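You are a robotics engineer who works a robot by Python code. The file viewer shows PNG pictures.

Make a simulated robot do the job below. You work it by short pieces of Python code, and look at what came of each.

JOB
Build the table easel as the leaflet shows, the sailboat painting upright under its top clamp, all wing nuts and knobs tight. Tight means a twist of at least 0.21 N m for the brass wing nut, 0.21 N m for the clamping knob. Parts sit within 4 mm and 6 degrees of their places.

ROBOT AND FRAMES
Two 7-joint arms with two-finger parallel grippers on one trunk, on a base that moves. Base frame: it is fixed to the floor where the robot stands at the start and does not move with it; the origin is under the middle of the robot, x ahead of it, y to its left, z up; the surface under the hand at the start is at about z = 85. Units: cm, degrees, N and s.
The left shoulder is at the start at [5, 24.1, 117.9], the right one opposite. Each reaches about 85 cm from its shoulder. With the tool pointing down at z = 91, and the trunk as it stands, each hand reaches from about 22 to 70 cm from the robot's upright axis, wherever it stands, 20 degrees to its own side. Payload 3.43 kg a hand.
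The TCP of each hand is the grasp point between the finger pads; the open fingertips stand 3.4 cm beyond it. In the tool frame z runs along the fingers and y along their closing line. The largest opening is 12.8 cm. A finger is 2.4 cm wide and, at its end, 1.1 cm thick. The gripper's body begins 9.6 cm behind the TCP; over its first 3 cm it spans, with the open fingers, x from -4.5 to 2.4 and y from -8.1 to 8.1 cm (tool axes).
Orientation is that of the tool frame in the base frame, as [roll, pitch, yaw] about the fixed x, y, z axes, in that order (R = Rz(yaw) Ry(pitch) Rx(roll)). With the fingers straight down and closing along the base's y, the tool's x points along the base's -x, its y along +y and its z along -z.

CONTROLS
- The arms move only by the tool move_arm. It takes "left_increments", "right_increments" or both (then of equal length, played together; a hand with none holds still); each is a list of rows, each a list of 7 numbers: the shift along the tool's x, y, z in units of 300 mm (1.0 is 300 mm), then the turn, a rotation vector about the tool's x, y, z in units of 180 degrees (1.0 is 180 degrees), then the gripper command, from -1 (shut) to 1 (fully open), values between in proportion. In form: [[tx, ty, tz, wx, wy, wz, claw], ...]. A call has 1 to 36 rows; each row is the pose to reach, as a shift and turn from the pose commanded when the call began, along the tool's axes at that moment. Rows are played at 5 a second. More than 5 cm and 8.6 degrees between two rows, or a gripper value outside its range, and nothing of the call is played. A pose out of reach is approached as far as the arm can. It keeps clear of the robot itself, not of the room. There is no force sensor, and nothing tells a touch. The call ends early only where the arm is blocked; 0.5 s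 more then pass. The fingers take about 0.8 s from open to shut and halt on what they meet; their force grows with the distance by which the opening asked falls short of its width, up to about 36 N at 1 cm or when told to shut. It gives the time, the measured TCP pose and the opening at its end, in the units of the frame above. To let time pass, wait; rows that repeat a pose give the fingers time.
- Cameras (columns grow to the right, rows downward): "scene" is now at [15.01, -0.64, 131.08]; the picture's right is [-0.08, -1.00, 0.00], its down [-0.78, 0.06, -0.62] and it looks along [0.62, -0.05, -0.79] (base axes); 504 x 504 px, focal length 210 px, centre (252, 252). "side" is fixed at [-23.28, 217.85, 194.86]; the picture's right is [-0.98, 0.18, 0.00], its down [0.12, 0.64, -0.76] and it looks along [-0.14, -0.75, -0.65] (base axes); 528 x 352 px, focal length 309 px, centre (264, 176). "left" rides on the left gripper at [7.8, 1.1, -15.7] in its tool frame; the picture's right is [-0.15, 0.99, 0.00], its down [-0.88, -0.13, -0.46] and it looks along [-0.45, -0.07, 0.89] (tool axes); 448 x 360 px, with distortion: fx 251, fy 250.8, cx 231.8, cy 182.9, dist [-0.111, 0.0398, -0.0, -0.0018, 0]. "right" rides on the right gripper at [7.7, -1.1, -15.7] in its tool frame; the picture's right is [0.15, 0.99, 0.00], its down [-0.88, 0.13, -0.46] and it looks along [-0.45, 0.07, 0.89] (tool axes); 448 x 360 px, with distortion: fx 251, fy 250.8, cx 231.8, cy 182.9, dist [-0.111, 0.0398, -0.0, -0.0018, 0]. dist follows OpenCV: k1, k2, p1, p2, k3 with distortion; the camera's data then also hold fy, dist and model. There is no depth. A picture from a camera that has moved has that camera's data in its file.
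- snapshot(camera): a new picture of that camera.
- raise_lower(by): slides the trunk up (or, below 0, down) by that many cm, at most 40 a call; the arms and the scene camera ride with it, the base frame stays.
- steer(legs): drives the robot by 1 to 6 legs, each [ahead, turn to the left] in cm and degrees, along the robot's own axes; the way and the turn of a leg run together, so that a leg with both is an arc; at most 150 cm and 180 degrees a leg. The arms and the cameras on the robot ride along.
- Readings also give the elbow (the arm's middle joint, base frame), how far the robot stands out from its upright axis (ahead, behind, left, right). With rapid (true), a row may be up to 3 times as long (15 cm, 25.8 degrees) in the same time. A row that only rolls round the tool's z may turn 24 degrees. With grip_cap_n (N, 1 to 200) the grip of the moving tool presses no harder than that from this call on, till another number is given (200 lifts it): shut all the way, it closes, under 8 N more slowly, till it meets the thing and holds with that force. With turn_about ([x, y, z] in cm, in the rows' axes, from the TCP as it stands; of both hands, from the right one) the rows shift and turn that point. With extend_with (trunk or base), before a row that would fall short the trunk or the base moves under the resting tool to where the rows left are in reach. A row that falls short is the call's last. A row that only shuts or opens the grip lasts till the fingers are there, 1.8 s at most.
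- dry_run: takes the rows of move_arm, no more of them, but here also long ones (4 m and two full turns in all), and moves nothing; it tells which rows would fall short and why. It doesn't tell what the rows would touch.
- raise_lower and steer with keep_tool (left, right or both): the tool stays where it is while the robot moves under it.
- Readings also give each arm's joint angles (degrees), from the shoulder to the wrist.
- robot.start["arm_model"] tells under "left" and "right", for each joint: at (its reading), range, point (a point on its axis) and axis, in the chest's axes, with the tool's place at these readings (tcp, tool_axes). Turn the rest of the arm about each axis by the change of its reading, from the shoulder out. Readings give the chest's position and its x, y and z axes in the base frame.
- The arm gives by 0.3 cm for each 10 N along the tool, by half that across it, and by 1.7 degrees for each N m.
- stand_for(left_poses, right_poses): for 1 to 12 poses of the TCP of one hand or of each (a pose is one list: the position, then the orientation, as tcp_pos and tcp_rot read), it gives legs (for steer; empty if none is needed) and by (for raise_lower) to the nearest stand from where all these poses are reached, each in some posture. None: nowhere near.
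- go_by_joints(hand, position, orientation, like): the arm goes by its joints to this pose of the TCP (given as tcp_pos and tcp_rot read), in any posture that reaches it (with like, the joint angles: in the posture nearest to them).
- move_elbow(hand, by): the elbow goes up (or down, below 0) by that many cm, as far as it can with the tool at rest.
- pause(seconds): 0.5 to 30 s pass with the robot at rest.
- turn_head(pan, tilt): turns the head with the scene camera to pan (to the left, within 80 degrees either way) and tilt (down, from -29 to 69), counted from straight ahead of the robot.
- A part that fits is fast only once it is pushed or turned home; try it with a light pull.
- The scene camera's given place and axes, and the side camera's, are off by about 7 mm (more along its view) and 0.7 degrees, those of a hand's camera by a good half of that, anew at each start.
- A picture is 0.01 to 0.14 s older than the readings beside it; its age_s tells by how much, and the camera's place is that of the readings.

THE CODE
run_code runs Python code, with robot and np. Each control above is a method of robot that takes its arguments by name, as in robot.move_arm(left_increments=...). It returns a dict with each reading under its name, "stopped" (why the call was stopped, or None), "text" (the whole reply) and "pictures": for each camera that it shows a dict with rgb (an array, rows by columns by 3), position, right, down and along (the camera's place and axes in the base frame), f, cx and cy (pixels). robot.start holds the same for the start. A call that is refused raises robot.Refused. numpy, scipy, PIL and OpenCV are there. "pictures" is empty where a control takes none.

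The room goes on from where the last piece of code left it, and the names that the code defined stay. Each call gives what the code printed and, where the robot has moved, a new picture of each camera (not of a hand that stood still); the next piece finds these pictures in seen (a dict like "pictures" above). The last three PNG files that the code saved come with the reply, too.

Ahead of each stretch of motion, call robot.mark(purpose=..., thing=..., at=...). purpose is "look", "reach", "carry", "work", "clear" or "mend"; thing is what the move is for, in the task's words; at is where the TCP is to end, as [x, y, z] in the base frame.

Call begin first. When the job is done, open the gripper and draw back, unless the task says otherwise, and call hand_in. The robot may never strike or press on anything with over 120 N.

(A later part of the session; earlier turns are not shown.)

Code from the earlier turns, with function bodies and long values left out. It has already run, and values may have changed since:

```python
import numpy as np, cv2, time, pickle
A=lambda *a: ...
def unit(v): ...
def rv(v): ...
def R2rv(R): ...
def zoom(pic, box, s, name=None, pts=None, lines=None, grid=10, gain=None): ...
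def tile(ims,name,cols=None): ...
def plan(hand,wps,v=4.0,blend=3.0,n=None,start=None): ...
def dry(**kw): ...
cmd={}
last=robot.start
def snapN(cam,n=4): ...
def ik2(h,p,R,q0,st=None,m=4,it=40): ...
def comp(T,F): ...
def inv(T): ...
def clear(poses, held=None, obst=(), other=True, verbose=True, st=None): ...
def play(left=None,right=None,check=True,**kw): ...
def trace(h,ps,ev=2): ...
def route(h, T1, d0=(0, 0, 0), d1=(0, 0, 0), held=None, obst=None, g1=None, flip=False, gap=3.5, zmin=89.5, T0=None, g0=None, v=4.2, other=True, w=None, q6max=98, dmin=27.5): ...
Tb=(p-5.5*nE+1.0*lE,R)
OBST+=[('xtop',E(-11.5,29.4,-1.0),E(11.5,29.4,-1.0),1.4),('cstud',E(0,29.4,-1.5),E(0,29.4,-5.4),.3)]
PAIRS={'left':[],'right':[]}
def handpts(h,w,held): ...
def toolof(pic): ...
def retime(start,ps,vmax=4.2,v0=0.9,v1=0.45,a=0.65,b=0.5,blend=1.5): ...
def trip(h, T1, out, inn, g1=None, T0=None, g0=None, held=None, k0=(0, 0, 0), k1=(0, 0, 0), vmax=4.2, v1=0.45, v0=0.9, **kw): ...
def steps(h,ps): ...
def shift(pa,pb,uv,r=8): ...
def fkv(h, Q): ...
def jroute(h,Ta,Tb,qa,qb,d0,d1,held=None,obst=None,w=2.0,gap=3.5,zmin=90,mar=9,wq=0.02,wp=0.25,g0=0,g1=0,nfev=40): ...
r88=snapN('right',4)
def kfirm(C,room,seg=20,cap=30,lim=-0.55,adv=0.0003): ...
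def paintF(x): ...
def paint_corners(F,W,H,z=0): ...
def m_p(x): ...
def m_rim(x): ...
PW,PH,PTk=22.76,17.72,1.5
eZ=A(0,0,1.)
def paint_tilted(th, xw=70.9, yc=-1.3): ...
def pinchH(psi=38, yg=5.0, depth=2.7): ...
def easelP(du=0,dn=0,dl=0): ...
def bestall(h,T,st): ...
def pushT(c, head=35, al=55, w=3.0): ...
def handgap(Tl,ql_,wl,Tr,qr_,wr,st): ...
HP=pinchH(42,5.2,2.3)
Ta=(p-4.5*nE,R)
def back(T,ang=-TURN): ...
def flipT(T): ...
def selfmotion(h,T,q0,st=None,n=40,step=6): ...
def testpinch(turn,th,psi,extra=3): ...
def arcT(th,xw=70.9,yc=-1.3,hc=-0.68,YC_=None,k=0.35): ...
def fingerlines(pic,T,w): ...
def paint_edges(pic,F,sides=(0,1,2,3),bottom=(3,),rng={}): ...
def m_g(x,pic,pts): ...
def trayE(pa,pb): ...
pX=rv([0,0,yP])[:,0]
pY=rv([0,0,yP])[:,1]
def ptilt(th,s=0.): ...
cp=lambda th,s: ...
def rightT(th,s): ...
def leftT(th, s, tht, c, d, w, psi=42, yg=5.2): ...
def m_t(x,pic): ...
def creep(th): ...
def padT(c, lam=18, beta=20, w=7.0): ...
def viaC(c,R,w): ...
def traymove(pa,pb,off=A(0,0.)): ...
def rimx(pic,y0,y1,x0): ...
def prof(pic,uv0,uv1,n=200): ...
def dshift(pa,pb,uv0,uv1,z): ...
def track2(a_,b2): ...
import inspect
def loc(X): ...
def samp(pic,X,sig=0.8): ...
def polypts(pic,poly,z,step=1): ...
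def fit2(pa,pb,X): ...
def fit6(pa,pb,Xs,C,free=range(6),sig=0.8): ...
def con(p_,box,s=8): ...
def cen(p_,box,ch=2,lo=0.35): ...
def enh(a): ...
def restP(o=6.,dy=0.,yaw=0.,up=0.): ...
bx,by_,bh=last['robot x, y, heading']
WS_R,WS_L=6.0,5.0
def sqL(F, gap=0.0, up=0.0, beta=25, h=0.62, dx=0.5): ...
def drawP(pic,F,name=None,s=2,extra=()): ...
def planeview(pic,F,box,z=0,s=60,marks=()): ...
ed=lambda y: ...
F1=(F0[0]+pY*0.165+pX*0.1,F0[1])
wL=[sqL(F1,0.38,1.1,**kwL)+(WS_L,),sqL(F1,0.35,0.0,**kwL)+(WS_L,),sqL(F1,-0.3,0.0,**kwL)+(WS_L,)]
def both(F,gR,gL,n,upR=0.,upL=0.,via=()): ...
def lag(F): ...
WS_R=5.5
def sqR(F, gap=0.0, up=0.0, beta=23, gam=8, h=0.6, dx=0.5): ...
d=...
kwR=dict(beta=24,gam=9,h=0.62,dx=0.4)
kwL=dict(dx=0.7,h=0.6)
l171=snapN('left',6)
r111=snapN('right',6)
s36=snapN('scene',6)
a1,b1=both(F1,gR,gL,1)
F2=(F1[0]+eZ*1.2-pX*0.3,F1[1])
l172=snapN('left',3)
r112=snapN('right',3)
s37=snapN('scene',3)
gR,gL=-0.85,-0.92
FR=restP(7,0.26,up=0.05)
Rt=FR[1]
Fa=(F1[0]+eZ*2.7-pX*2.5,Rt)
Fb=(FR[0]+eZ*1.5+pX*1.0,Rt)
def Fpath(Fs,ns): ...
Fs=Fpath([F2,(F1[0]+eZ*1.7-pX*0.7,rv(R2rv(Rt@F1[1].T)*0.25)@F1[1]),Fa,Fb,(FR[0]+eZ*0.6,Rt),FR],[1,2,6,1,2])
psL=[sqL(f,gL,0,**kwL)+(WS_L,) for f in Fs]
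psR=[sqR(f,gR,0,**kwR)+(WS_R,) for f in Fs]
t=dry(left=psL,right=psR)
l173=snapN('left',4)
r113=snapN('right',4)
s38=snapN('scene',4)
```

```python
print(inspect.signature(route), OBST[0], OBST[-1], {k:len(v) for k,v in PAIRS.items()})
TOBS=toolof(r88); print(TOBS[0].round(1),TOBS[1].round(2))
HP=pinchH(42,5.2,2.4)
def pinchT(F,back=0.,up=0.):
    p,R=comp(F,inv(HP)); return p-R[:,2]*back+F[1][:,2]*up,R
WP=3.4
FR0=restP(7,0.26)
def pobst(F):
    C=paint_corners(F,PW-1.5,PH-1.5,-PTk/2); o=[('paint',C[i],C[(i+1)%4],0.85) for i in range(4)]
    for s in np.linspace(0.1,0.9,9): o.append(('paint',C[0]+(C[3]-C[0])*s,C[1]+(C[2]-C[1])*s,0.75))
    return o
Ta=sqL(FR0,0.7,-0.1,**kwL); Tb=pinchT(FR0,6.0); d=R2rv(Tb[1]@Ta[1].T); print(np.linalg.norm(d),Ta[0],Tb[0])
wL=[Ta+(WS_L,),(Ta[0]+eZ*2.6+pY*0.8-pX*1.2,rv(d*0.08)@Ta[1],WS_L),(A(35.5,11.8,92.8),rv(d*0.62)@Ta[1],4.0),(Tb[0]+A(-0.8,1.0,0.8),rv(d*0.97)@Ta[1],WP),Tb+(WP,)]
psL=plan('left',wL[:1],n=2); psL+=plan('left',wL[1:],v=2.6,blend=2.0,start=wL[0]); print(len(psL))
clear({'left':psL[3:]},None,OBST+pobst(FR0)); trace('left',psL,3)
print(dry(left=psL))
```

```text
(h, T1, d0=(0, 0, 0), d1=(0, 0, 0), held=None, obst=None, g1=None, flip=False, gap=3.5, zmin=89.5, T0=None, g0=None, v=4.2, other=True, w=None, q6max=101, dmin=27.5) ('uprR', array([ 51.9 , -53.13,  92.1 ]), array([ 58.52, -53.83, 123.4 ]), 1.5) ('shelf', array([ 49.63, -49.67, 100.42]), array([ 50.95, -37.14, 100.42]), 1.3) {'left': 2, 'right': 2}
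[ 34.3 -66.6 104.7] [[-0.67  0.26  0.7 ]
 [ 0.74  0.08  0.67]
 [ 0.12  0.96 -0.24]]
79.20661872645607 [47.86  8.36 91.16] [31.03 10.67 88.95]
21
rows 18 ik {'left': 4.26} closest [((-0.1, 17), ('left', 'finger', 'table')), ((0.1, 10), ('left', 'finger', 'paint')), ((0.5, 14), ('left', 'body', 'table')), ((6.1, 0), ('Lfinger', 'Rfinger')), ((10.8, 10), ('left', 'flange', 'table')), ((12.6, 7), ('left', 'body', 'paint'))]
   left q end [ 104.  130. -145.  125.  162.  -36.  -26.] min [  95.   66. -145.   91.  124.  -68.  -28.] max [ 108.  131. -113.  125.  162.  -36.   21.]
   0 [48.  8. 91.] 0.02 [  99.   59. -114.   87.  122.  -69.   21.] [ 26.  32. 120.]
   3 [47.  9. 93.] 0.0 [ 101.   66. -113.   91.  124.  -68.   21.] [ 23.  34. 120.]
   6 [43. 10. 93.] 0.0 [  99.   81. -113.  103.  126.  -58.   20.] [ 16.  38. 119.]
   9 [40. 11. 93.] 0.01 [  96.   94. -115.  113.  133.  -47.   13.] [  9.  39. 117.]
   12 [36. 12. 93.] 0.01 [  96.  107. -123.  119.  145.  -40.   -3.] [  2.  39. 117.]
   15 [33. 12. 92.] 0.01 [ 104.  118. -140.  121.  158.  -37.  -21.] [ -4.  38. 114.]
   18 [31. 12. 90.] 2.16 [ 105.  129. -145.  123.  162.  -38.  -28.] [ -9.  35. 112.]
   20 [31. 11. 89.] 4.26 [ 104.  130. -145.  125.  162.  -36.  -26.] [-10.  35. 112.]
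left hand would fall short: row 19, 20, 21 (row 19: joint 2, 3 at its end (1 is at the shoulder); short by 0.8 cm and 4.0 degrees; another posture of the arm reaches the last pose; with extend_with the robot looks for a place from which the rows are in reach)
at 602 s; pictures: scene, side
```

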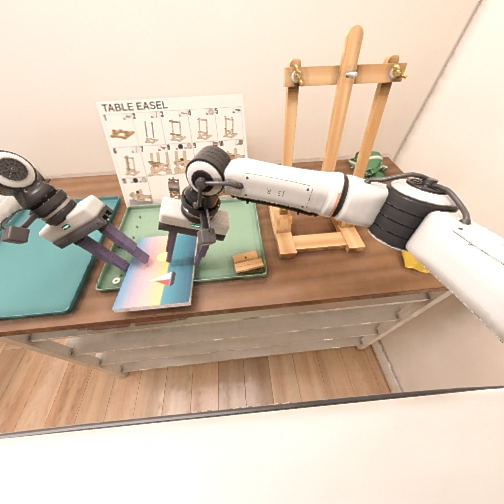

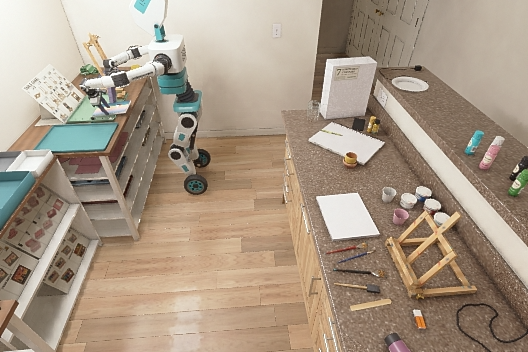

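```python
import linecache,os
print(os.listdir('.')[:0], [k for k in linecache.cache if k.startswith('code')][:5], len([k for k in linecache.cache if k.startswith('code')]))
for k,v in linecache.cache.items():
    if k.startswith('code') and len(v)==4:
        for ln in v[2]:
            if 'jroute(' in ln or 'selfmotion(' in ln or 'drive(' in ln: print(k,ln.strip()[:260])
c=jroute.__code__; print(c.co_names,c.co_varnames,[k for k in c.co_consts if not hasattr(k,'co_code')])
for T in (pinchT(FR0,6.0),pinchT(FR0,0)):
    q,e,el=ik2('left',*T,[40,80,-110,120,70,50,70],m=2,it=80); print(e)
    S_=selfmotion('left',T,q); print(type(S_),len(S_))
    for s in S_[::3]: print('  ',np.round(s[0]) if isinstance(s,tuple) else np.round(s))
```

```text
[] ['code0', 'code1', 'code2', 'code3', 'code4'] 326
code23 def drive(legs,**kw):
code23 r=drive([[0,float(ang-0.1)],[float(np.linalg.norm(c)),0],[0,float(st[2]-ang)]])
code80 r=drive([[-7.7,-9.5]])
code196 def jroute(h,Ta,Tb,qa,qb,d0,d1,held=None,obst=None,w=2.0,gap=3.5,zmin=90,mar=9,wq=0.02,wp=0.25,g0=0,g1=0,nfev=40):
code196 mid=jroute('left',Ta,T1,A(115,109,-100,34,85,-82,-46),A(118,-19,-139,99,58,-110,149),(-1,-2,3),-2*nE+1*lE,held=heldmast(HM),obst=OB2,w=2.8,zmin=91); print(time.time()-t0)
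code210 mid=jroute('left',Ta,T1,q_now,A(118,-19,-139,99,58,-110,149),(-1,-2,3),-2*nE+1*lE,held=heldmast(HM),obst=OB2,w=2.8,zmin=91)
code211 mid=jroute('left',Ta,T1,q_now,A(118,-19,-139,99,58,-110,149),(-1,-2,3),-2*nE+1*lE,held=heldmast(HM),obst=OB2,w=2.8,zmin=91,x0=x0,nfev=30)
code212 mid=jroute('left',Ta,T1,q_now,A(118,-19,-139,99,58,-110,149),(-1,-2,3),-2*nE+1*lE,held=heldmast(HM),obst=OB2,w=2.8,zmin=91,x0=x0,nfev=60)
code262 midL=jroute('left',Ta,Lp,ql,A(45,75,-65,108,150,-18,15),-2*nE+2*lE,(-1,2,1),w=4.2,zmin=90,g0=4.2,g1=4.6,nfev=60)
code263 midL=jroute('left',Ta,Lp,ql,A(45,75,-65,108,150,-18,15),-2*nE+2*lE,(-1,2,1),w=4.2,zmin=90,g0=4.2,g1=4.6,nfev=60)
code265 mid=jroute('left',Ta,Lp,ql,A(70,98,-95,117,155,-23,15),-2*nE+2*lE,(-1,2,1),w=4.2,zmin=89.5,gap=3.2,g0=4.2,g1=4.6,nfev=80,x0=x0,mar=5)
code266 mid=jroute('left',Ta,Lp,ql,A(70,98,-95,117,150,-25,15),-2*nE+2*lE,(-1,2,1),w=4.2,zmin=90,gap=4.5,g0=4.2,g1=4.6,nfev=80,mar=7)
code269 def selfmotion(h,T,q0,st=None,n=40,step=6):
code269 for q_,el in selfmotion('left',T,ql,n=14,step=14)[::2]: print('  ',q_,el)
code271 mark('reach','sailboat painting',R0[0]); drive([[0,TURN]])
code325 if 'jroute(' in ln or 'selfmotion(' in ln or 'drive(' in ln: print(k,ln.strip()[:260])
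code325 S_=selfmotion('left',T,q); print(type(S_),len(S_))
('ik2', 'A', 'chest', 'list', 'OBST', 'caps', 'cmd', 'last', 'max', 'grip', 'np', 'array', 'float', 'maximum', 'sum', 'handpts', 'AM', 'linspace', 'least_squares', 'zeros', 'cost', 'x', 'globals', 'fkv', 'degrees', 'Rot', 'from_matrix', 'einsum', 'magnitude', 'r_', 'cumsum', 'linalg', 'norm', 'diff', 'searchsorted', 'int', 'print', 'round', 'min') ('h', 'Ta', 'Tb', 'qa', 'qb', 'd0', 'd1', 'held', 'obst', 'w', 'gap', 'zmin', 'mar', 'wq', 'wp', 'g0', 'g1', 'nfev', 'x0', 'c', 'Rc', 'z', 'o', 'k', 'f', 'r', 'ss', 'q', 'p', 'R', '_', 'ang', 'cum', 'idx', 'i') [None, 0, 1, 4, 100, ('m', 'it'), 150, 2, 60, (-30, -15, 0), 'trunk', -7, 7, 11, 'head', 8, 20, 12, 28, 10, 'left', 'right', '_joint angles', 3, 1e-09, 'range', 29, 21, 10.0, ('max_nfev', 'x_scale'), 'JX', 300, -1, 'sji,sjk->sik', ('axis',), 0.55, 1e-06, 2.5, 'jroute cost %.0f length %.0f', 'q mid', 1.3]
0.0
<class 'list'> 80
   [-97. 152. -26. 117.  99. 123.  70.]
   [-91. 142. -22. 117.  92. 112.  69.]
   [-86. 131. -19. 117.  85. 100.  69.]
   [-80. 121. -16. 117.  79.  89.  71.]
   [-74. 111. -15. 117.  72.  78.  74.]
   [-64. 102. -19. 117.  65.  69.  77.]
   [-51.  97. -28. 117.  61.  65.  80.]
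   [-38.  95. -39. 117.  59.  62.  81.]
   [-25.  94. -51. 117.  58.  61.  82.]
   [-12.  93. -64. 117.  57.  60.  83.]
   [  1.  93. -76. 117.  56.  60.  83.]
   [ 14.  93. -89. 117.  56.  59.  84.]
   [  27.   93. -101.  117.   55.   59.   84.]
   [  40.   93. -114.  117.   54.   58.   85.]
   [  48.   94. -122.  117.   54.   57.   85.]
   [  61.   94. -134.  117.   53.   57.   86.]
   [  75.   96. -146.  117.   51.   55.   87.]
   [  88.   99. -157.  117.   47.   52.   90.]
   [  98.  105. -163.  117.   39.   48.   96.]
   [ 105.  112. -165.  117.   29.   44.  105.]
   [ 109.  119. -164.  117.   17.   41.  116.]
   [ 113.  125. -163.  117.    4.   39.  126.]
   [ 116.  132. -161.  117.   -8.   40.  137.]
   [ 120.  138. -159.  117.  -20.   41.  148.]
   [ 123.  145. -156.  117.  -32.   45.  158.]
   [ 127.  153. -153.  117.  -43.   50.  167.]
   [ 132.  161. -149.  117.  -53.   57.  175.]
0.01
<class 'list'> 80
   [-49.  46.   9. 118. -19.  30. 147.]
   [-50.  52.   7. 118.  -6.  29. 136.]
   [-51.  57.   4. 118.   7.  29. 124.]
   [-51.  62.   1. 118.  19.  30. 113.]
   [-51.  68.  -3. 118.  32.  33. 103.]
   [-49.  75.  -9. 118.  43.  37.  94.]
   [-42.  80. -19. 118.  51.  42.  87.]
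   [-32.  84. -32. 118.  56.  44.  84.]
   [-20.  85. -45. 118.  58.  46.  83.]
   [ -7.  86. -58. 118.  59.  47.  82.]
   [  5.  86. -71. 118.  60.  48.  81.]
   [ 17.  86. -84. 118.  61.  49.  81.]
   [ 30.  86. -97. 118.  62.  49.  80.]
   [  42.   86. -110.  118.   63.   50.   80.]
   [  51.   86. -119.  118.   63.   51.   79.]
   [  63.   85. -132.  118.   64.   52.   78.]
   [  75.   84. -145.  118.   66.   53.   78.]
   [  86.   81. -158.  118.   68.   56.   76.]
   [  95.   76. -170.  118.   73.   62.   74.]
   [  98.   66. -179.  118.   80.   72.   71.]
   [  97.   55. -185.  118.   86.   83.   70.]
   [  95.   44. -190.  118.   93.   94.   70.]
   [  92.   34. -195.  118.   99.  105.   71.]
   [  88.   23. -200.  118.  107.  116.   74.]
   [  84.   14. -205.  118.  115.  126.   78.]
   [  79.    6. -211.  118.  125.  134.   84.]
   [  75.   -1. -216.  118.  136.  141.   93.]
at 602 s; pictures: none, as the robot has not moved
```

```python
def src(name,last_=True):
    out=[]
    for k,v in sorted([(k,v) for k,v in linecache.cache.items() if k.startswith('code') and len(v)==4],key=lambda kv:int(kv[0][4:])):
        L=v[2]
        for i,ln in enumerate(L):
            if ln.startswith('def %s('%name):
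                j=i+1
                while j<len(L) and (L[j].startswith(' ') or not L[j].strip()): j+=1
                out.append((k,''.join(L[i:j])))
    return out[-1] if last_ else out
for n in ('jroute','handpts','fkv'): print(*src(n))
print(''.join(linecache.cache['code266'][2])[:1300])
```

```text
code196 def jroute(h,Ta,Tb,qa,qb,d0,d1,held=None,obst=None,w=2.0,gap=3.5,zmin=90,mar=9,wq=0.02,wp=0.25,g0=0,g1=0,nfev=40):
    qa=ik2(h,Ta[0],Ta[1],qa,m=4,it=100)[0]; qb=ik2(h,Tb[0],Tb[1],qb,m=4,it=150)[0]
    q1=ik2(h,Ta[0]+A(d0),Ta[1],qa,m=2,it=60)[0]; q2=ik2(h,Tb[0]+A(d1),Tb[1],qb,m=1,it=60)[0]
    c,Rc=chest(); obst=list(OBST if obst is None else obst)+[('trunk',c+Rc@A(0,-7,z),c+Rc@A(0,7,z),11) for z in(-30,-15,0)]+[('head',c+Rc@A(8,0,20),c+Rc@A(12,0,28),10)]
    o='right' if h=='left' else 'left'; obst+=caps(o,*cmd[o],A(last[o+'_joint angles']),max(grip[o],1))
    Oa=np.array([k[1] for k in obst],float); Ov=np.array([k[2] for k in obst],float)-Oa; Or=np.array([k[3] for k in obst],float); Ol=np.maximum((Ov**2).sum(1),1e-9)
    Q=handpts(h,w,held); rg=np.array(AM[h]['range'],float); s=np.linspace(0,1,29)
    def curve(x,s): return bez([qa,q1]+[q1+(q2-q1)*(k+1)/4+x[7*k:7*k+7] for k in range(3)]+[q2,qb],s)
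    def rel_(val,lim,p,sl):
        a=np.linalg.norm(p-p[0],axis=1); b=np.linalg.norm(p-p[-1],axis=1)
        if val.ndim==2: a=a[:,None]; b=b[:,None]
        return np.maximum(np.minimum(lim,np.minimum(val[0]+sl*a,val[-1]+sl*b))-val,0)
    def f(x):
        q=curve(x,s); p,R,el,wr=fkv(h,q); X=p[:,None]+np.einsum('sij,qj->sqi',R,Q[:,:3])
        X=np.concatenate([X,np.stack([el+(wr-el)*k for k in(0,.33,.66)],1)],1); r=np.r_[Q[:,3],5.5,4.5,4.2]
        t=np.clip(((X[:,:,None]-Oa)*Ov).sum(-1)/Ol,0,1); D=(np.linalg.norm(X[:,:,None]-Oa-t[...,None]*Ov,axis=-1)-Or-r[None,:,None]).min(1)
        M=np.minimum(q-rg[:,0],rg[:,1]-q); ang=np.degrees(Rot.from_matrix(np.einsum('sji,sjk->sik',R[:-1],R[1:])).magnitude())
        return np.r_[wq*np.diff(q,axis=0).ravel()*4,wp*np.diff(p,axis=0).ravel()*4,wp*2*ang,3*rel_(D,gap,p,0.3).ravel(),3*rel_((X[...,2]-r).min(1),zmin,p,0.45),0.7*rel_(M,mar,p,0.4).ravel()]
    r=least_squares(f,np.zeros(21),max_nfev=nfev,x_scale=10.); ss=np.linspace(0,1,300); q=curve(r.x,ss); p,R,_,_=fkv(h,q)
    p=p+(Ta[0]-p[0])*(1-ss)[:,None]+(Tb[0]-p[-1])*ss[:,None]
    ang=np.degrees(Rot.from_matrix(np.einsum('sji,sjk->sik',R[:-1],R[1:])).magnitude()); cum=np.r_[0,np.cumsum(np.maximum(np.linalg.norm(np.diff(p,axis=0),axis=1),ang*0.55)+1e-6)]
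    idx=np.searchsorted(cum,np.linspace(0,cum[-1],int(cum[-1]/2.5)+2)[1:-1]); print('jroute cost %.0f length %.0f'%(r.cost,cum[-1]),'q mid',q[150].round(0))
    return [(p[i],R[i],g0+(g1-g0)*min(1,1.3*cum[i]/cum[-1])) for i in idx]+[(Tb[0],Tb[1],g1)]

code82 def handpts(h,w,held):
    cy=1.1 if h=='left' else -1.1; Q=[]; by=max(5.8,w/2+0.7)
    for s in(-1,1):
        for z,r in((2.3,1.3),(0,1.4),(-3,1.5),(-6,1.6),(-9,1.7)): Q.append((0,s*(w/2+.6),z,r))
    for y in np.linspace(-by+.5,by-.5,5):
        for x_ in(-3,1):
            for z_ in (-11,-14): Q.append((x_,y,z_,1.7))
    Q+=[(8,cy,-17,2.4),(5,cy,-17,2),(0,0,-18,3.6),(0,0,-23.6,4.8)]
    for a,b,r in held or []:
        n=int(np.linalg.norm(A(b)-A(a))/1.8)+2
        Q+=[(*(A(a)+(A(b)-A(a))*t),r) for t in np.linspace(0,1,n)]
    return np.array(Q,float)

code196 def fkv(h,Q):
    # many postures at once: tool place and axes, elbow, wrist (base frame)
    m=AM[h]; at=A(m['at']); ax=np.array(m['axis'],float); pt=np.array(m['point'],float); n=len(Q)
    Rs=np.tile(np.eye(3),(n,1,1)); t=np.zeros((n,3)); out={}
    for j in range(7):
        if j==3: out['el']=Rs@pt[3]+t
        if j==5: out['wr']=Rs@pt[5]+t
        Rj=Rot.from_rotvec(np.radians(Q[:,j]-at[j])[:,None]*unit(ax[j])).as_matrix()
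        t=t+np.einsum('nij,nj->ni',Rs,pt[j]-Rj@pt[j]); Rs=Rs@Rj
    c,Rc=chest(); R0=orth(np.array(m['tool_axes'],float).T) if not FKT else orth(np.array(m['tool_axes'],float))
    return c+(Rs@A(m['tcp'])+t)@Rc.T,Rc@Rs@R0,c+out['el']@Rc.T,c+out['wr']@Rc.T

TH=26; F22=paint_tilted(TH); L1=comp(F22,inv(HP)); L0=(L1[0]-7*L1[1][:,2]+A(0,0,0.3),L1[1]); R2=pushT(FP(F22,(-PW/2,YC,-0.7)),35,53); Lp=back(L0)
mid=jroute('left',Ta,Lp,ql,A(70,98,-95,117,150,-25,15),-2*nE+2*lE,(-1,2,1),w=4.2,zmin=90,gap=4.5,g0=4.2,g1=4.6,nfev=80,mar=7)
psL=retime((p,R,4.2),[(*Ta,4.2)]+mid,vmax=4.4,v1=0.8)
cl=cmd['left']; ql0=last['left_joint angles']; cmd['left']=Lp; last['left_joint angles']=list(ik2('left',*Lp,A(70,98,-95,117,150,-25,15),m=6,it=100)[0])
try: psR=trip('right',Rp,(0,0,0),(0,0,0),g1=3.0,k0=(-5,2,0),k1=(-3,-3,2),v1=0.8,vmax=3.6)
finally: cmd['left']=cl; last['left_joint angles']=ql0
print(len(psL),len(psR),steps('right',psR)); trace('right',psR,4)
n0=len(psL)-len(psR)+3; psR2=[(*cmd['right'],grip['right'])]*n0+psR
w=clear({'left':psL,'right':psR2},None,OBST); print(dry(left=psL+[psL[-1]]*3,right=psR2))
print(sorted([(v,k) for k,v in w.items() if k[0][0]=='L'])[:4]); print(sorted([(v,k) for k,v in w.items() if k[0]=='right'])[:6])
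at 602 s; pictures: none, as the robot has not moved
```

```python
for n in ('trip','retime','drive','_play','play','clear'): print(*src(n))
```

```text
code97 def trip(h,T1,out,inn,g1=None,T0=None,g0=None,held=None,k0=(0,0,0),k1=(0,0,0),vmax=4.2,v1=0.45,v0=0.9,**kw):
    # straight out by 'out', a smooth arc, straight in from T1+inn
    T0=T0 or cmd[h]; g0=grip[h] if g0 is None else g0; g1=g0 if g1 is None else g1
    Ta=(T0[0]+A(out),T0[1]); Tb=(T1[0]+A(inn),T1[1])
    mid=route(h,Tb,d0=k0,d1=k1,held=held,g1=g1,T0=Ta,g0=g0,v=2.5,**kw)
    W=([(Ta[0],Ta[1],g0)] if np.linalg.norm(out)>0 else [])+mid+([(T1[0],T1[1],g1)] if np.linalg.norm(inn)>0 else [])
    return retime((T0[0],T0[1],g0),W,vmax=vmax,v1=v1,v0=v0)

code97 def retime(start,ps,vmax=4.2,v0=0.9,v1=0.45,a=0.65,b=0.5,blend=1.5):
    at,T=dense(start,ps,blend); S_=[0.]
    while S_[-1]<T-1e-6:
        s=S_[-1]; S_.append(s+min(vmax,v0+a*s,v1+b*max(T-s-v1,0)))
    S_=np.array(S_[1:])*T/S_[-1]
    return [at(s) for s in S_]

code23 def drive(legs,**kw):
    x0,y0,h0=last['robot x, y, heading']; old={h:rel(chest(),cmd[h]) for h in cmd}
    r=upd(robot.steer(legs=legs,**kw))
    for h in cmd: cmd[h]=comp(chest(),old[h])
    print(r['stopped']); brief(); return r

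Traceback (most recent call last):
  File "code327", line 1, in <module>
    for n in ('trip','retime','drive','_play','play','clear'): print(*src(n))
                                                                      ~~~^^^
  File "code326", line 10, in src
    return out[-1] if last_ else out
           ~~~^^^^
IndexError: list index out of range
at 602 s; pictures: none, as the robot has not moved
```

```python
edge=lambda y:33.7+0.093*y
TAB=[('tab',A(edge(-60)+2+dx,-60,83.05),A(edge(60)+2+dx,60,83.05),2.0) for dx in(0,2.5,5)]+[('tab',A(edge(-60)+2,-60,80),A(edge(60)+2,60,80),2.0)]+[('trays',A(41.7+dx-2.6,-26,86),A(41.7+dx+6,60,86),1.2) for dx in(0,3,6,9,12)]
Ta0=sqL(FR0,0.6,-0.15,**kwL); Ta=(Ta0[0]+eZ*2.0+pY*0.5-pX*0.5,Ta0[1]); Tb=pinchT(FR0,7.5,0.3); Tc=pinchT(FR0,5.6)
# right hand first (it is out of the way at once)
Ra0=sqR(FR0,0.6,-0.5,**kwR)
psR=plan('right',[Ra0+(WS_R,)],n=2)+trip('right',TOBS,eZ*2.5-pY*0.8,(0,0,0),g1=WS_R,T0=Ra0,g0=WS_R,k0=(-2,-3,4),v1=0.9,v0=1.2)
print(len(psR),steps('right',psR)); trace('right',psR,5)
cr=cmd['right']; qr0=last['right_joint angles']; cmd['right']=TOBS; last['right_joint angles']=list(ik2('right',*TOBS,qr0,m=4,it=100)[0])
try: mid=jroute('left',Ta,Tb,A(last['left_joint angles']),A(45,94,-119,117,52,60,87),(-0.8,0.6,1.5),-Tb[1][:,2]*1.0+eZ*0.7,obst=pobst(FR0)+TAB,w=4.5,gap=2.0,zmin=70,g0=WS_L,g1=WP,nfev=60)
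finally: cmd['right']=cr; last['right_joint angles']=qr0
psL=plan('left',[Ta0+(WS_L,)],n=2)+retime(Ta0+(WS_L,),[Ta+(WS_L,)]+mid+[Tc+(WP,)],vmax=3.8,v0=1.0,v1=0.6)
print(len(psL),steps('left',psL)); trace('left',psL,2)
clear({'left':psL[3:],'right':psR[3:]},None,OBST+pobst(FR0)+TAB); print(dry(left=psL)); print(dry(right=psR))
```

```text
route cost 0.0 [0. 0. 0. 0. 0. 0. 0. 0. 0. 0. 0. 0.]
20 (np.float64(4.186744481178746), np.float64(5.092577895689382))
   0 [45. -8. 91.] 0.02 [  76.    5.  -81.   80. -101.   71. -110.] [ 29. -44. 111.]
   5 [ 43. -16.  97.] 0.01 [  76.   24.  -76.  100.  -97.   72. -105.] [ 26. -54. 112.]
   10 [ 39. -36. 101.] 0.0 [  60.   71.  -60.  120.  -77.   52. -123.] [  6. -69. 113.]
   15 [ 36. -57. 103.] 0.02 [ 105.  100. -113.  102.  -27.   54. -170.] [ -8. -70. 117.]
   19 [ 34. -67. 105.] 0.01 [ 134.  106. -134.   85.  -25.   68. -170.] [ -9. -69. 112.]
jroute cost 55 length 52 q mid [ 63. 105. -91. 133.  88. -17.  57.]
21 (np.float64(1.698930777834717), np.float64(6.837887547509026))
   0 [48.  8. 91.] 0.02 [  99.   59. -114.   87.  122.  -69.   21.] [ 26.  32. 120.]
   2 [48.  9. 92.] 0.01 [ 100.   60. -114.   87.  122.  -71.   20.] [ 25.  32. 121.]
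   4 [46. 10. 94.] 0.0 [ 103.   68. -114.   95.  121.  -68.   24.] [ 22.  35. 121.]
   6 [44. 11. 94.] 0.01 [ 104.   82. -114.  109.  115.  -57.   31.] [ 15.  38. 119.]
   8 [42. 11. 94.] 0.02 [ 104.   94. -115.  121.  104.  -45.   42.] [  9.  39. 117.]
   10 [40. 12. 93.] 0.01 [ 100.  106. -119.  132.   88.  -30.   54.] [  2.  39. 116.]
   12 [37. 13. 92.] 0.02 [  98.  118. -129.  135.   96.  -14.   38.] [ -4.  38. 115.]
   14 [33. 13. 91.] 0.0 [ 116.  140. -143.  130.  123.  -31.    3.] [-12.  32. 107.]
   16 [31. 12. 90.] 1.56 [ 117.  145. -145.  123.  140.  -44.  -11.] [-14.  30. 106.]
   18 [31. 11. 89.] 3.5 [ 118.  145. -145.  122.  140.  -48.   -8.] [-13.  30. 105.]
   20 [31. 10. 89.] 4.18 [ 120.  145. -145.  123.  136.  -47.   -4.] [-13.  30. 105.]
rows 18 ik {'left': 4.18, 'right': 0.02} closest [((-0.1, 17), ('left', 'finger', 'table')), ((1.5, 0), ('left', 'finger', 'trays')), ((1.7, 0), ('left', 'finger', 'paint')), ((1.9, 17), ('left', 'finger', 'tab')), ((2.0, 0), ('right', 'finger', 'trays')), ((2.4, 0), ('right', 'finger', 'paint'))]
   left q end [ 120.  145. -145.  123.  136.  -47.   -4.] min [  98.   62. -145.   89.   84.  -71.  -11.] max [ 120.  145. -114.  135.  141.  -14.   54.]
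   right q end [ 134.  106. -134.   85.  -25.   68. -170.] min [  48.    9. -134.   84.  -99.   43. -170.] max [ 134.  106.  -56.  120.  -25.   73. -105.]
left hand would fall short: row 17, 18, 19, 20, 21 (row 17: joint 2, 3 at its end (1 is at the shoulder); short by 0.7 cm and 3.0 degrees; another posture of the arm reaches the last pose; with extend_with the robot looks for a place from which the rows are in reach)
every row is in reach
at 602 s; pictures: scene, side
```

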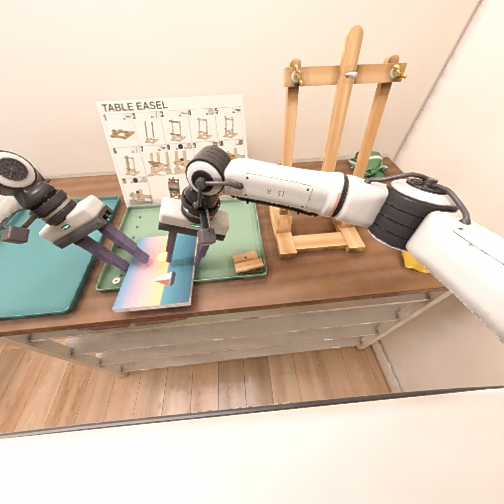

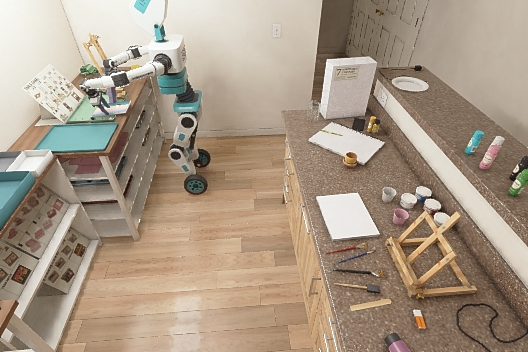

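```python
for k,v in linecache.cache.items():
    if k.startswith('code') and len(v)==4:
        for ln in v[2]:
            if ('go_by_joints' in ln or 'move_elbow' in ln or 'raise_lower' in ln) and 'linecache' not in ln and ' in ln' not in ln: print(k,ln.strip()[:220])
def jsweep(h,qa,qb,w,obst,held=None,n=21):
    q=A(qa)+(A(qb)-A(qa))*np.linspace(0,1,n)[:,None]; p,R,el,wr=fkv(h,q); Q=handpts(h,w,held); X=p[:,None]+np.einsum('sij,qj->sqi',R,Q[:,:3])
    Oa=np.array([k[1] for k in obst],float); Ov=np.array([k[2] for k in obst],float)-Oa; Or=np.array([k[3] for k in obst],float); Ol=np.maximum((Ov**2).sum(1),1e-9)
    t=np.clip(((X[:,:,None]-Oa)*Ov).sum(-1)/Ol,0,1); D=(np.linalg.norm(X[:,:,None]-Oa-t[...,None]*Ov,axis=-1)-Or-Q[None,:,3,None]).min(1)
    return p,R,D.min(1),[obst[i][0] for i in D.argmin(1)]
OB=pobst(FR0)+TAB
for up in (2.5,5):
  Ta=(Ta0[0]+eZ*up+pY*0.5-pX*0.5,Ta0[1]); qa=ik2('left',*Ta,last['left_joint angles'])[0]
  for Tb in (pinchT(FR0,6.0),pinchT(FR0,7.0,4)):
    for q1 in (70,45):
        qb=ik2('left',*Tb,[q1,95,-70-q1,117,52,58,85],it=80)[0]; p,R,D,nm=jsweep('left',qa,qb,5.0,OB)
        print(up,qb.round(0),D.round(1)[::2],nm[int(D.argmin())]); print('    ',p[::4].round(0).tolist())
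```

```text
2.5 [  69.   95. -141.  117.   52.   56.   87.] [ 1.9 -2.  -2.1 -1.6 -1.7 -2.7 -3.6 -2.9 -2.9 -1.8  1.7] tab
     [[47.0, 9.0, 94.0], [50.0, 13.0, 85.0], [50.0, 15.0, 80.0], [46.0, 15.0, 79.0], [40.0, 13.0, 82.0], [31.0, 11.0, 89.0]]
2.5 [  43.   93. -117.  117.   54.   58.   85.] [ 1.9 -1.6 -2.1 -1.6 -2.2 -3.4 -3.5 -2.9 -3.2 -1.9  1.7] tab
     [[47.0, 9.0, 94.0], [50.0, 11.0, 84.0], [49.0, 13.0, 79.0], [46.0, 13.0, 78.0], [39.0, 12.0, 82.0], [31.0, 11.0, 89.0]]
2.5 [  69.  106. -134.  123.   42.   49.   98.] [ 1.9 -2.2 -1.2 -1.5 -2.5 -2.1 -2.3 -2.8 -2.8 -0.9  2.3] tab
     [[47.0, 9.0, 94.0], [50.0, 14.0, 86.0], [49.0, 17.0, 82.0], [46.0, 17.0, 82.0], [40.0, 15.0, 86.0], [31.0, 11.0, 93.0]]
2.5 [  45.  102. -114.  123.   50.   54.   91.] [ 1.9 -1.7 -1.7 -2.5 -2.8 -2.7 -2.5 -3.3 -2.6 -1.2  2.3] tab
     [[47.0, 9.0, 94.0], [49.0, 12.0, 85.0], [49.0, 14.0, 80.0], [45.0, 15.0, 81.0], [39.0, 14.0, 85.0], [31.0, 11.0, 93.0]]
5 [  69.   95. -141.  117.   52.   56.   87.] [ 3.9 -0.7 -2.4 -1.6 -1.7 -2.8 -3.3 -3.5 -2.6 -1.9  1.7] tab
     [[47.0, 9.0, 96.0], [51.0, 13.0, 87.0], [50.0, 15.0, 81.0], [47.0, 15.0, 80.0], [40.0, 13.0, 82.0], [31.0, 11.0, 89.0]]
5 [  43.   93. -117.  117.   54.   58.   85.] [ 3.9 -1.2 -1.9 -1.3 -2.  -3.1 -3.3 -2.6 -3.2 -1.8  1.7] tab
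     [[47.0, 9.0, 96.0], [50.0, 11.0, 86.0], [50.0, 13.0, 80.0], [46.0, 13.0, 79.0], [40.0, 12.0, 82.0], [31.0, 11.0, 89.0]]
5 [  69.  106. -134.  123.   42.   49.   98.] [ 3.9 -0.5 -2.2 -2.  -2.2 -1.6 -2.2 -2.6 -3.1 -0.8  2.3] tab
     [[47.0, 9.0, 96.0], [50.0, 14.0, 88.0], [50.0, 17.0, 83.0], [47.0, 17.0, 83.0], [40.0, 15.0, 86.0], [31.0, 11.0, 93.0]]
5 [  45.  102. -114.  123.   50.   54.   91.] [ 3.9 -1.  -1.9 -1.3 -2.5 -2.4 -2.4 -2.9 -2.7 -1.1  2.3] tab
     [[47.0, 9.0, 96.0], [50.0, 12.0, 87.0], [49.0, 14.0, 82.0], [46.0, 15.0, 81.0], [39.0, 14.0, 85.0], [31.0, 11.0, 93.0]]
at 602 s; pictures: none, as the robot has not moved
```

```python
def follow(h,ps,q=None,m=2,st=None):
    q=A(last[h+'_joint angles']) if q is None else A(q); out=[]; es=[]
    for p_,R_,g_ in ps: q,e,el=ik2(h,p_,R_,q,st,m=m); out.append(q); es.append(e)
    return np.array(out),np.array(es)
Ta=(Ta0[0]+eZ*2.0+pY*0.5-pX*0.5,Ta0[1]); Tb=pinchT(FR0,7.5,0.3)
base=plan('left',[Ta0+(WS_L,)],n=2)+retime(Ta0+(WS_L,),[Ta+(WS_L,)]+mid+[Tc+(WP,)],vmax=3.8,v0=1.0,v1=0.6)
Qf,ef=follow('left',base); k0=int(np.abs(Qf[:,5]).argmin()); p_,R_,el_,wr_=fkv('left',Qf)
for k in range(k0-3,k0+3): f=unit(wr_[k]-el_[k]); print(k,Qf[k].round(0),(base[k][1].T@f).round(2),wr_[k].round(0),el_[k].round(0))
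WRZ=-23.6
def bend(ps,k0,vec,sig):
    # shift the wrist (turn the hand about its fingertips) around row k0
    out=[]
    for k,(p,R,g) in enumerate(ps):
        w=np.exp(-0.5*((k-k0)/sig)**2)*min(1,max(0,(k-3)/3))*min(1,max(0,(len(ps)-3-k)/3)); out.append((p,rv(vec*w)@R,g))
    return out
z=base[k0][1][:,2]; tz=unit(base[k0+1][1][:,2]-base[k0-1][1][:,2]); f=unit(wr_[k0]-el_[k0]); side=unit(np.cross(z,tz)); print('miss',np.degrees(f@side))
for a in range(-14,15,2):
    ps=bend(base,k0,np.cross(z,side)*a,3.0); Q_,e_=follow('left',ps); st_=steps('left',ps)
    t=dry(left=ps) if st_[1]<8.5 else 'steps'
    print(a,np.round(st_,1),'min q6',np.abs(Q_[:,5]).min().round(0),Q_[-1].round(0),e_.max(),t[:70])
```

```text
9 [ 102.  100. -117.  127.   96.  -38.   49.] [-0.46 -0.42  0.78] [ 31.  24. 111.] [  6.  40. 117.]
10 [ 100.  106. -119.  132.   88.  -30.   54.] [-0.35 -0.36  0.86] [ 27.  24. 109.] [  2.  39. 116.]
11 [  98.  112. -124.  135.   84.  -22.   54.] [-0.27 -0.26  0.93] [ 24.  25. 107.] [ -1.  39. 116.]
12 [  98.  118. -129.  135.   96.  -14.   38.] [-0.24 -0.1   0.97] [ 21.  26. 104.] [ -4.  38. 115.]
13 [ 109.  130. -139.  133.  115.  -21.   14.] [-0.38 -0.04  0.92] [ 19.  27. 102.] [ -9.  35. 111.]
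14 [ 116.  140. -143.  130.  123.  -31.    3.] [-0.55  0.03  0.84] [17. 28. 99.] [-12.  32. 107.]
miss -11.252413632713852
-14 [ 1.7 10.2] min q6 7.0 [  73.   95. -145.  117.   52.   55.   87.] 0.83 steps
-12 [1.7 9.7] min q6 7.0 [  73.   95. -145.  117.   52.   55.   87.] 0.41 steps
-10 [1.7 9.1] min q6 4.0 [  73.   95. -145.  117.   52.   55.   87.] 0.02 steps
-8 [1.7 8.6] min q6 1.0 [  73.   95. -145.  117.   52.   55.   87.] 0.02 steps
-6 [1.7 8.1] min q6 3.0 [  69.   94. -141.  117.   53.   55.   86.] 0.02 every row is in reach
-4 [1.7 7.7] min q6 11.0 [  58.   94. -131.  117.   54.   56.   85.] 0.02 every row is in reach
-2 [1.7 7.2] min q6 10.0 [ 120.  145. -145.  123.  136.  -47.   -4.] 4.18 left hand would fall short: row 17, 18, 19, 20, 21 (row 17: joint 2, 3
0 [1.7 6.8] min q6 14.0 [ 120.  145. -145.  123.  136.  -47.   -4.] 4.18 left hand would fall short: row 17, 18, 19, 20, 21 (row 17: joint 2, 3
2 [1.7 6.8] min q6 18.0 [ 120.  145. -145.  123.  136.  -47.   -4.] 4.18 left hand would fall short: row 17, 18, 19, 20, 21 (row 17: joint 2, 3
4 [1.7 6.8] min q6 21.0 [ 120.  145. -145.  123.  136.  -47.   -4.] 4.18 left hand would fall short: row 17, 18, 19, 20, 21 (row 17: joint 2, 3
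6 [1.7 6.8] min q6 24.0 [ 120.  145. -145.  123.  136.  -47.   -4.] 4.18 left hand would fall short: row 17, 18, 19, 20, 21 (row 17: joint 2, 3
8 [1.7 6.7] min q6 26.0 [ 120.  145. -145.  123.  136.  -47.   -4.] 4.18 left hand would fall short: row 17, 18, 19, 20, 21 (row 17: joint 2, 3
10 [1.7 6.7] min q6 28.0 [ 120.  145. -145.  123.  136.  -47.   -4.] 4.18 left hand would fall short: row 17, 18, 19, 20, 21 (row 17: joint 2, 3
12 [1.7 6.7] min q6 30.0 [ 120.  145. -145.  123.  136.  -47.   -4.] 4.18 left hand would fall short: row 17, 18, 19, 20, 21 (row 17: joint 2, 3
14 [1.7 6.7] min q6 32.0 [ 120.  145. -145.  123.  136.  -47.   -4.] 4.18 left hand would fall short: row 17, 18, 19, 20, 21 (row 17: joint 2, 3
at 602 s; pictures: scene, side
```

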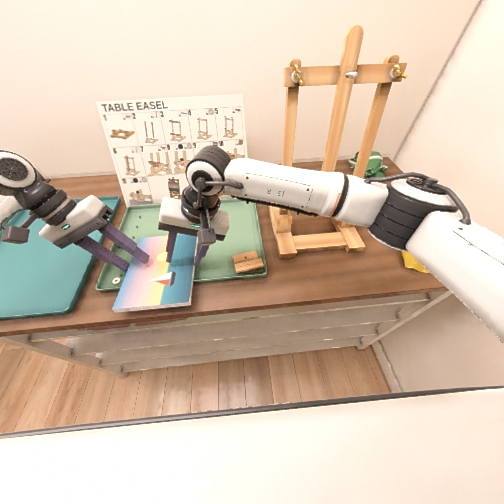

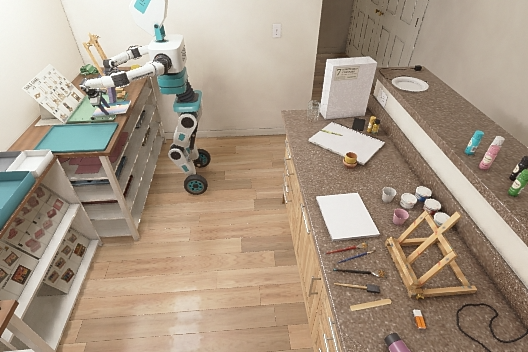

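```python
bent=bend(base,k0,np.cross(z,side)*-8.5,3.0)
psL=bent[:2]+retime(bent[1],bent[2:],vmax=3.4,v0=1.0,v1=0.6,blend=0.3); print(len(psL),steps('left',psL))
Q_,e_=follow('left',psL); print(Q_[::2].round(0),e_.max())
clear({'left':psL[3:],'right':psR[3:]},None,OBST+pobst(FR0)+TAB)
n=max(len(psL),len(psR)); pad=lambda ps,n:ps+[ps[-1]]*(n-len(ps))
print(dry(left=pad(psL,n),right=pad(psR,n)))
q=follow('right',psR)[0][-1]
for hd in np.linspace(bh,-40.1,6):
    q,e,el=ik2('right',*TOBS,q,(bx,by_,hd,118),m=2); print(round(hd),q.round(0),e,el.round(0))
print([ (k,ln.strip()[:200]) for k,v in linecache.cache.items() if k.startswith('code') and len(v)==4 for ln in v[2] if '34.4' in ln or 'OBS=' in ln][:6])
```

```text
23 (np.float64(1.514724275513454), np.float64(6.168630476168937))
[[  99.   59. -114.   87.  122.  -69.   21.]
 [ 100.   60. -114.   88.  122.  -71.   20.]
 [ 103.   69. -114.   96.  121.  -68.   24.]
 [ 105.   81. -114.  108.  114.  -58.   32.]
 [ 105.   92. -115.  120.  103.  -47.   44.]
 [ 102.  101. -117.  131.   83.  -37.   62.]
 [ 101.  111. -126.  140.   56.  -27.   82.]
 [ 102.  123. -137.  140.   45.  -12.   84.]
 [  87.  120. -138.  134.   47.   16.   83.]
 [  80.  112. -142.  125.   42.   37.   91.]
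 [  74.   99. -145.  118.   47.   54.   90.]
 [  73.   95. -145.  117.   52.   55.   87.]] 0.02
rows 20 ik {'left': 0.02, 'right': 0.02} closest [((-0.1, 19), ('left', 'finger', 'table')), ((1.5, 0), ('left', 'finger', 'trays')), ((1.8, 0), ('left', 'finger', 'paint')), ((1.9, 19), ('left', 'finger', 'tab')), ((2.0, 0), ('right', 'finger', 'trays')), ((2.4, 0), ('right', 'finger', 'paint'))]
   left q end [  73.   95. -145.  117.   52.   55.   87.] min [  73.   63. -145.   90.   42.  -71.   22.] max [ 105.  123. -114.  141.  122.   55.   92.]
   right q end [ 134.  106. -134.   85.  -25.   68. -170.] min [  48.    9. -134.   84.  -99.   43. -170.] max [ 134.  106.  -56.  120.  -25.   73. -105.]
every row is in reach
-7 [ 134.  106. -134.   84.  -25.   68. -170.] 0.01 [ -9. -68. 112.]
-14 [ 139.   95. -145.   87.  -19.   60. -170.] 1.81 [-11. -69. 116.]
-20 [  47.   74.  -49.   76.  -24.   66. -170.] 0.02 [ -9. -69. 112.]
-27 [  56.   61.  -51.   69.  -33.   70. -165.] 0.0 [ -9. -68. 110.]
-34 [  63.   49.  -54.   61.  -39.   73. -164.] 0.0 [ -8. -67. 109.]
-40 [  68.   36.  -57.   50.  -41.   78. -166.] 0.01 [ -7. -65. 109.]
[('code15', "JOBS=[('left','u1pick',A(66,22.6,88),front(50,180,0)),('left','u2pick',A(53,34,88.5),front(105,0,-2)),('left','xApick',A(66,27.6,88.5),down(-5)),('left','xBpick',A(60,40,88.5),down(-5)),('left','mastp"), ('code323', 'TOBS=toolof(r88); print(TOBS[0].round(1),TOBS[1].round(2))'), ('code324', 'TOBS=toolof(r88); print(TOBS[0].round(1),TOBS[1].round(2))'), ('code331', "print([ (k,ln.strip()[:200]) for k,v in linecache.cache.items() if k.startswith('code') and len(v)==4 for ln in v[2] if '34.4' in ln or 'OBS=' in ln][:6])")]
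at 602 s; pictures: scene, side
```

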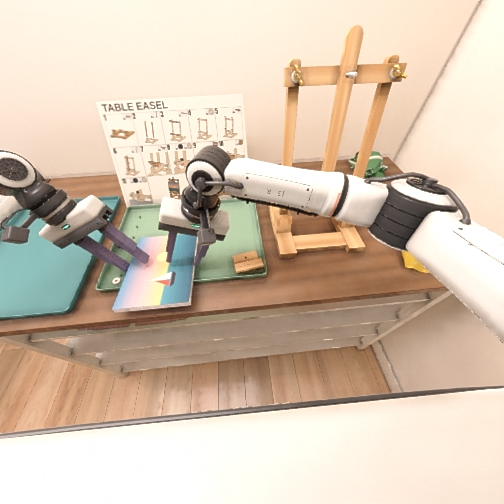

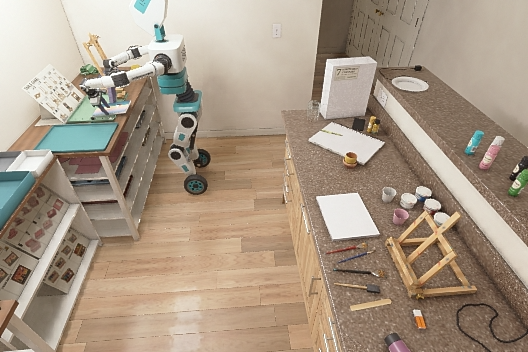

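```python
Tm=(A(36.0,-36.,102.),psR[10][1])
psR=plan('right',[Ra0+(WS_R,)],n=2)+trip('right',Tm,eZ*2.5-pY*0.8,(0,0,0),g1=WS_R,T0=Ra0,g0=WS_R,k0=(-2,-3,4),v1=0.9,v0=1.2,vmax=3.2)
print(len(psR),follow('right',psR)[0][-1].round(0))
n=max(len(psL),len(psR))
clear({'left':psL[3:],'right':pad(psR,n)[3:]},None,OBST+pobst(FR0)+TAB)
t=dry(left=pad(psL,n),right=pad(psR,n)); assert 'every row' in t,t
robot.mark(purpose='reach',thing='the sailboat painting',at=[float(v) for v in psL[-1][0]])
r=play(left=pad(psL,n),right=pad(psR,n),check=False)
l174=snapN('left',6); s39=snapN('scene',6)
drawP(l174,FR0,'a.png'); zoom(s39,(60,200,270,380),4,'c.png'); time.sleep(0.4)
```

```text
route cost 0.0 [0. 0. 0. 0. 0. 0. 0. 0. 0. 0. 0. 0.]
15 [  61.   76.  -59.  127.  -75.   51. -120.]
rows 20 ik {'left': 0.02, 'right': 0.01} closest [((-0.1, 19), ('left', 'finger', 'table')), ((1.5, 0), ('left', 'finger', 'trays')), ((1.8, 0), ('left', 'finger', 'paint')), ((1.9, 19), ('left', 'finger', 'tab')), ((2.0, 0), ('right', 'finger', 'trays')), ((2.4, 0), ('right', 'finger', 'paint'))]
   left q end [  73.   95. -145.  117.   52.   55.   87.] min [  73.   63. -145.   90.   42.  -71.   22.] max [ 105.  123. -114.  141.  122.   55.   92.]
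   right q end [  61.   76.  -59.  127.  -75.   51. -120.] min [  61.    8.  -80.   84.  -99.   51. -120.] max [  78.   76.  -59.  127.  -75.   74. -102.]
t 606.6 stopped None base [-2.72, -14.38, -7.2] chest z 118.24
  left [31.29 10.41 88.87] [-94.4, -3.9, -137.6] w 3.39 q [74.5, 95.1, -146.0, 117.5, 51.8, 54.8, 86.3] err(tool) [-0.02  0.05 -0.03] [-0.01 -0.05  0.04]
  right [ 36.03 -35.74 101.99] [131.5, 3.6, 154.3] w 5.53 q [59.5, 76.2, -58.0, 127.4, -75.5, 50.6, -119.9] err(tool) [0.09 0.16 0.19] [-0.45 -0.08  0.  ]
shots [('left', 347)]
shots [('scene', 348)]
at 607 s; pictures: scene, right, left, side, a.png, c.png
```

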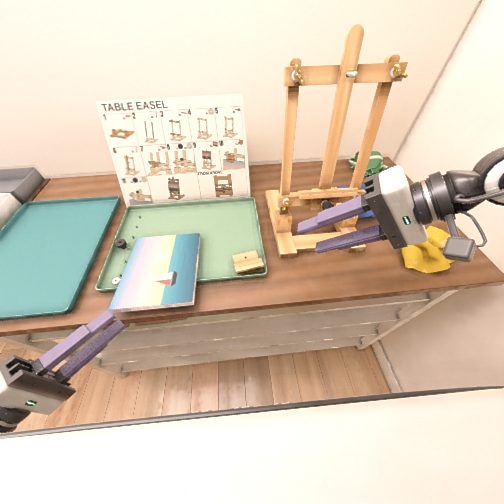

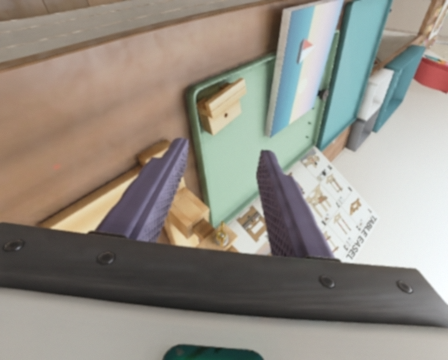

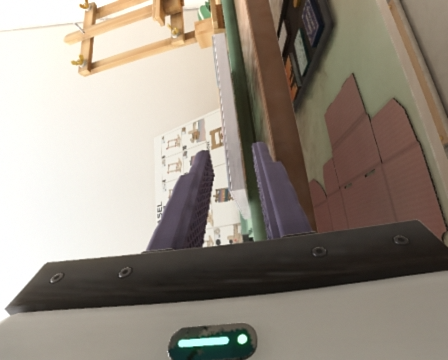

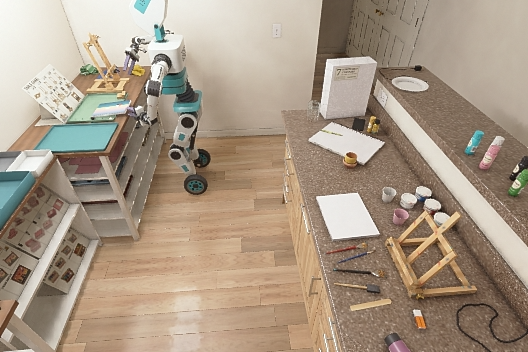

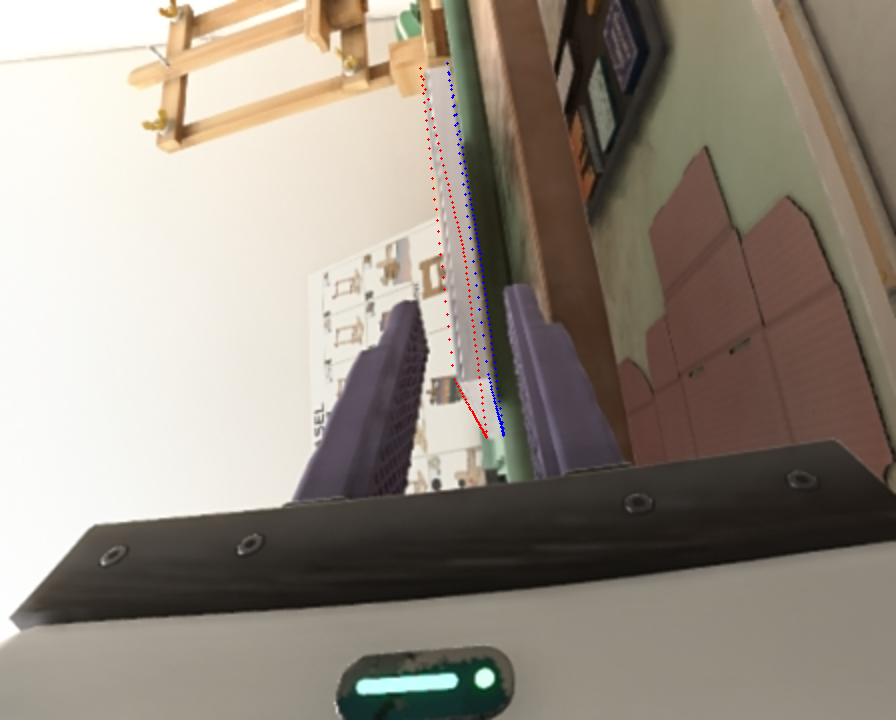

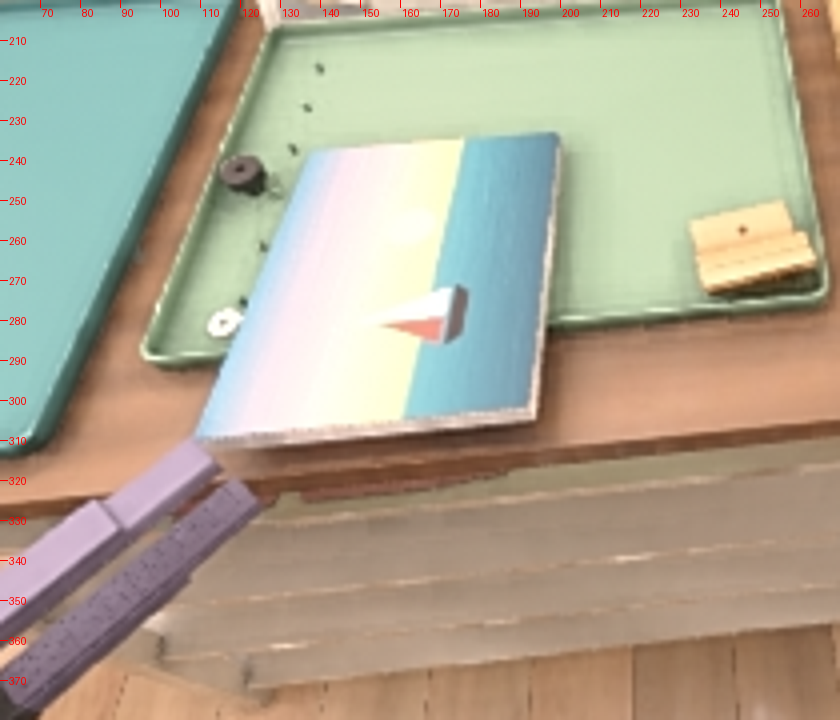

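```python
print(*src('fitmodel')); print(*src('overlay'))
tile([zoom(l174,(200,20,265,110),6),zoom(l174,(205,140,270,230),6)],'a.png')
def restF(x): 
    F=restP(7+x[0],0.26+x[1],x[2],x[3]); return F
s39c=s39
im=drawP(s39,FR0,s=5).crop((450,1100,1100,1620)); im.save('b.png'); time.sleep(0.4)
```

```text
code17 def fitmodel(model,x0,sig,its=(3,2,1.5),verbose=True,names=None,es=0.5):
    # model(x) -> list of ('e',pic,a,b[,opts]) edges and ('p',pic,X,uv[,sigma]) points
    x0=A(x0); x=x0.copy(); sig=A(sig)
    for w in its:
        M=model(x); ED=[edgepts(m[1],m[2],m[3],**{'w':w,**(m[4] if len(m)>4 else {})}) if m[0]=='e' else None for m in M]
        def f(x,parts=False):
            res=[]
            for m,e in zip(model(x),ED):
                if m[0]=='p': res.append((proj(m[1],m[2])-A(m[3]))/(1 if parts else (m[4] if len(m)>4 else 0.3)))
                elif e:
                    ts=np.array([k[0] for k in e]); uv=proj(m[1],A(m[2])+ts[:,None]*(A(m[3])-A(m[2])))
                    res.append(((uv-np.array([k[1] for k in e]))*np.array([k[2] for k in e])).sum(1)/(1 if parts else es))
                else: res.append(np.zeros(0))
            return res if parts else np.r_[np.concatenate(res),(x-x0)/sig]
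        s=least_squares(f,x,loss='soft_l1',f_scale=1.0); x=s.x
    if verbose:
        sd=np.sqrt(np.diag(np.linalg.pinv(s.jac.T@s.jac)))
        print('fit',' '.join('%s=%.2f(%.2f)'%((names[i] if names else i),x[i],sd[i]) for i in range(len(x))))
        print('  res',' '.join('%d%s:%s'%(m[1]['id'],m[0],('%.1f'%np.median(r) if len(r) else '-') if m[0]=='e' else '%.1f,%.1f'%tuple(r)) for m,r in zip(model(x),f(x,True))))
    return x

code17 def overlay(pic,M,box=None,s=None,name=None,pad=12,size=900,**kw):
    L=[proj(pic,np.linspace(m[2],m[3],8)) for m in M if m[0]=='e' and m[1] is pic]
    Pp=[proj(pic,m[2]) for m in M if m[0]=='p' and m[1] is pic]
    if box is None:
        al=np.vstack(L+[p[None] for p in Pp]); box=np.r_[np.maximum(al.min(0)-pad,0),np.minimum(al.max(0)+pad,pic['rgb'].shape[1::-1])]
    s=s or max(1,int(size/max(box[2]-box[0],box[3]-box[1])))
    return zoom(pic,box,s,name,pts=Pp,lines=L,**kw)
at 607 s; pictures: a.png, b.png
```

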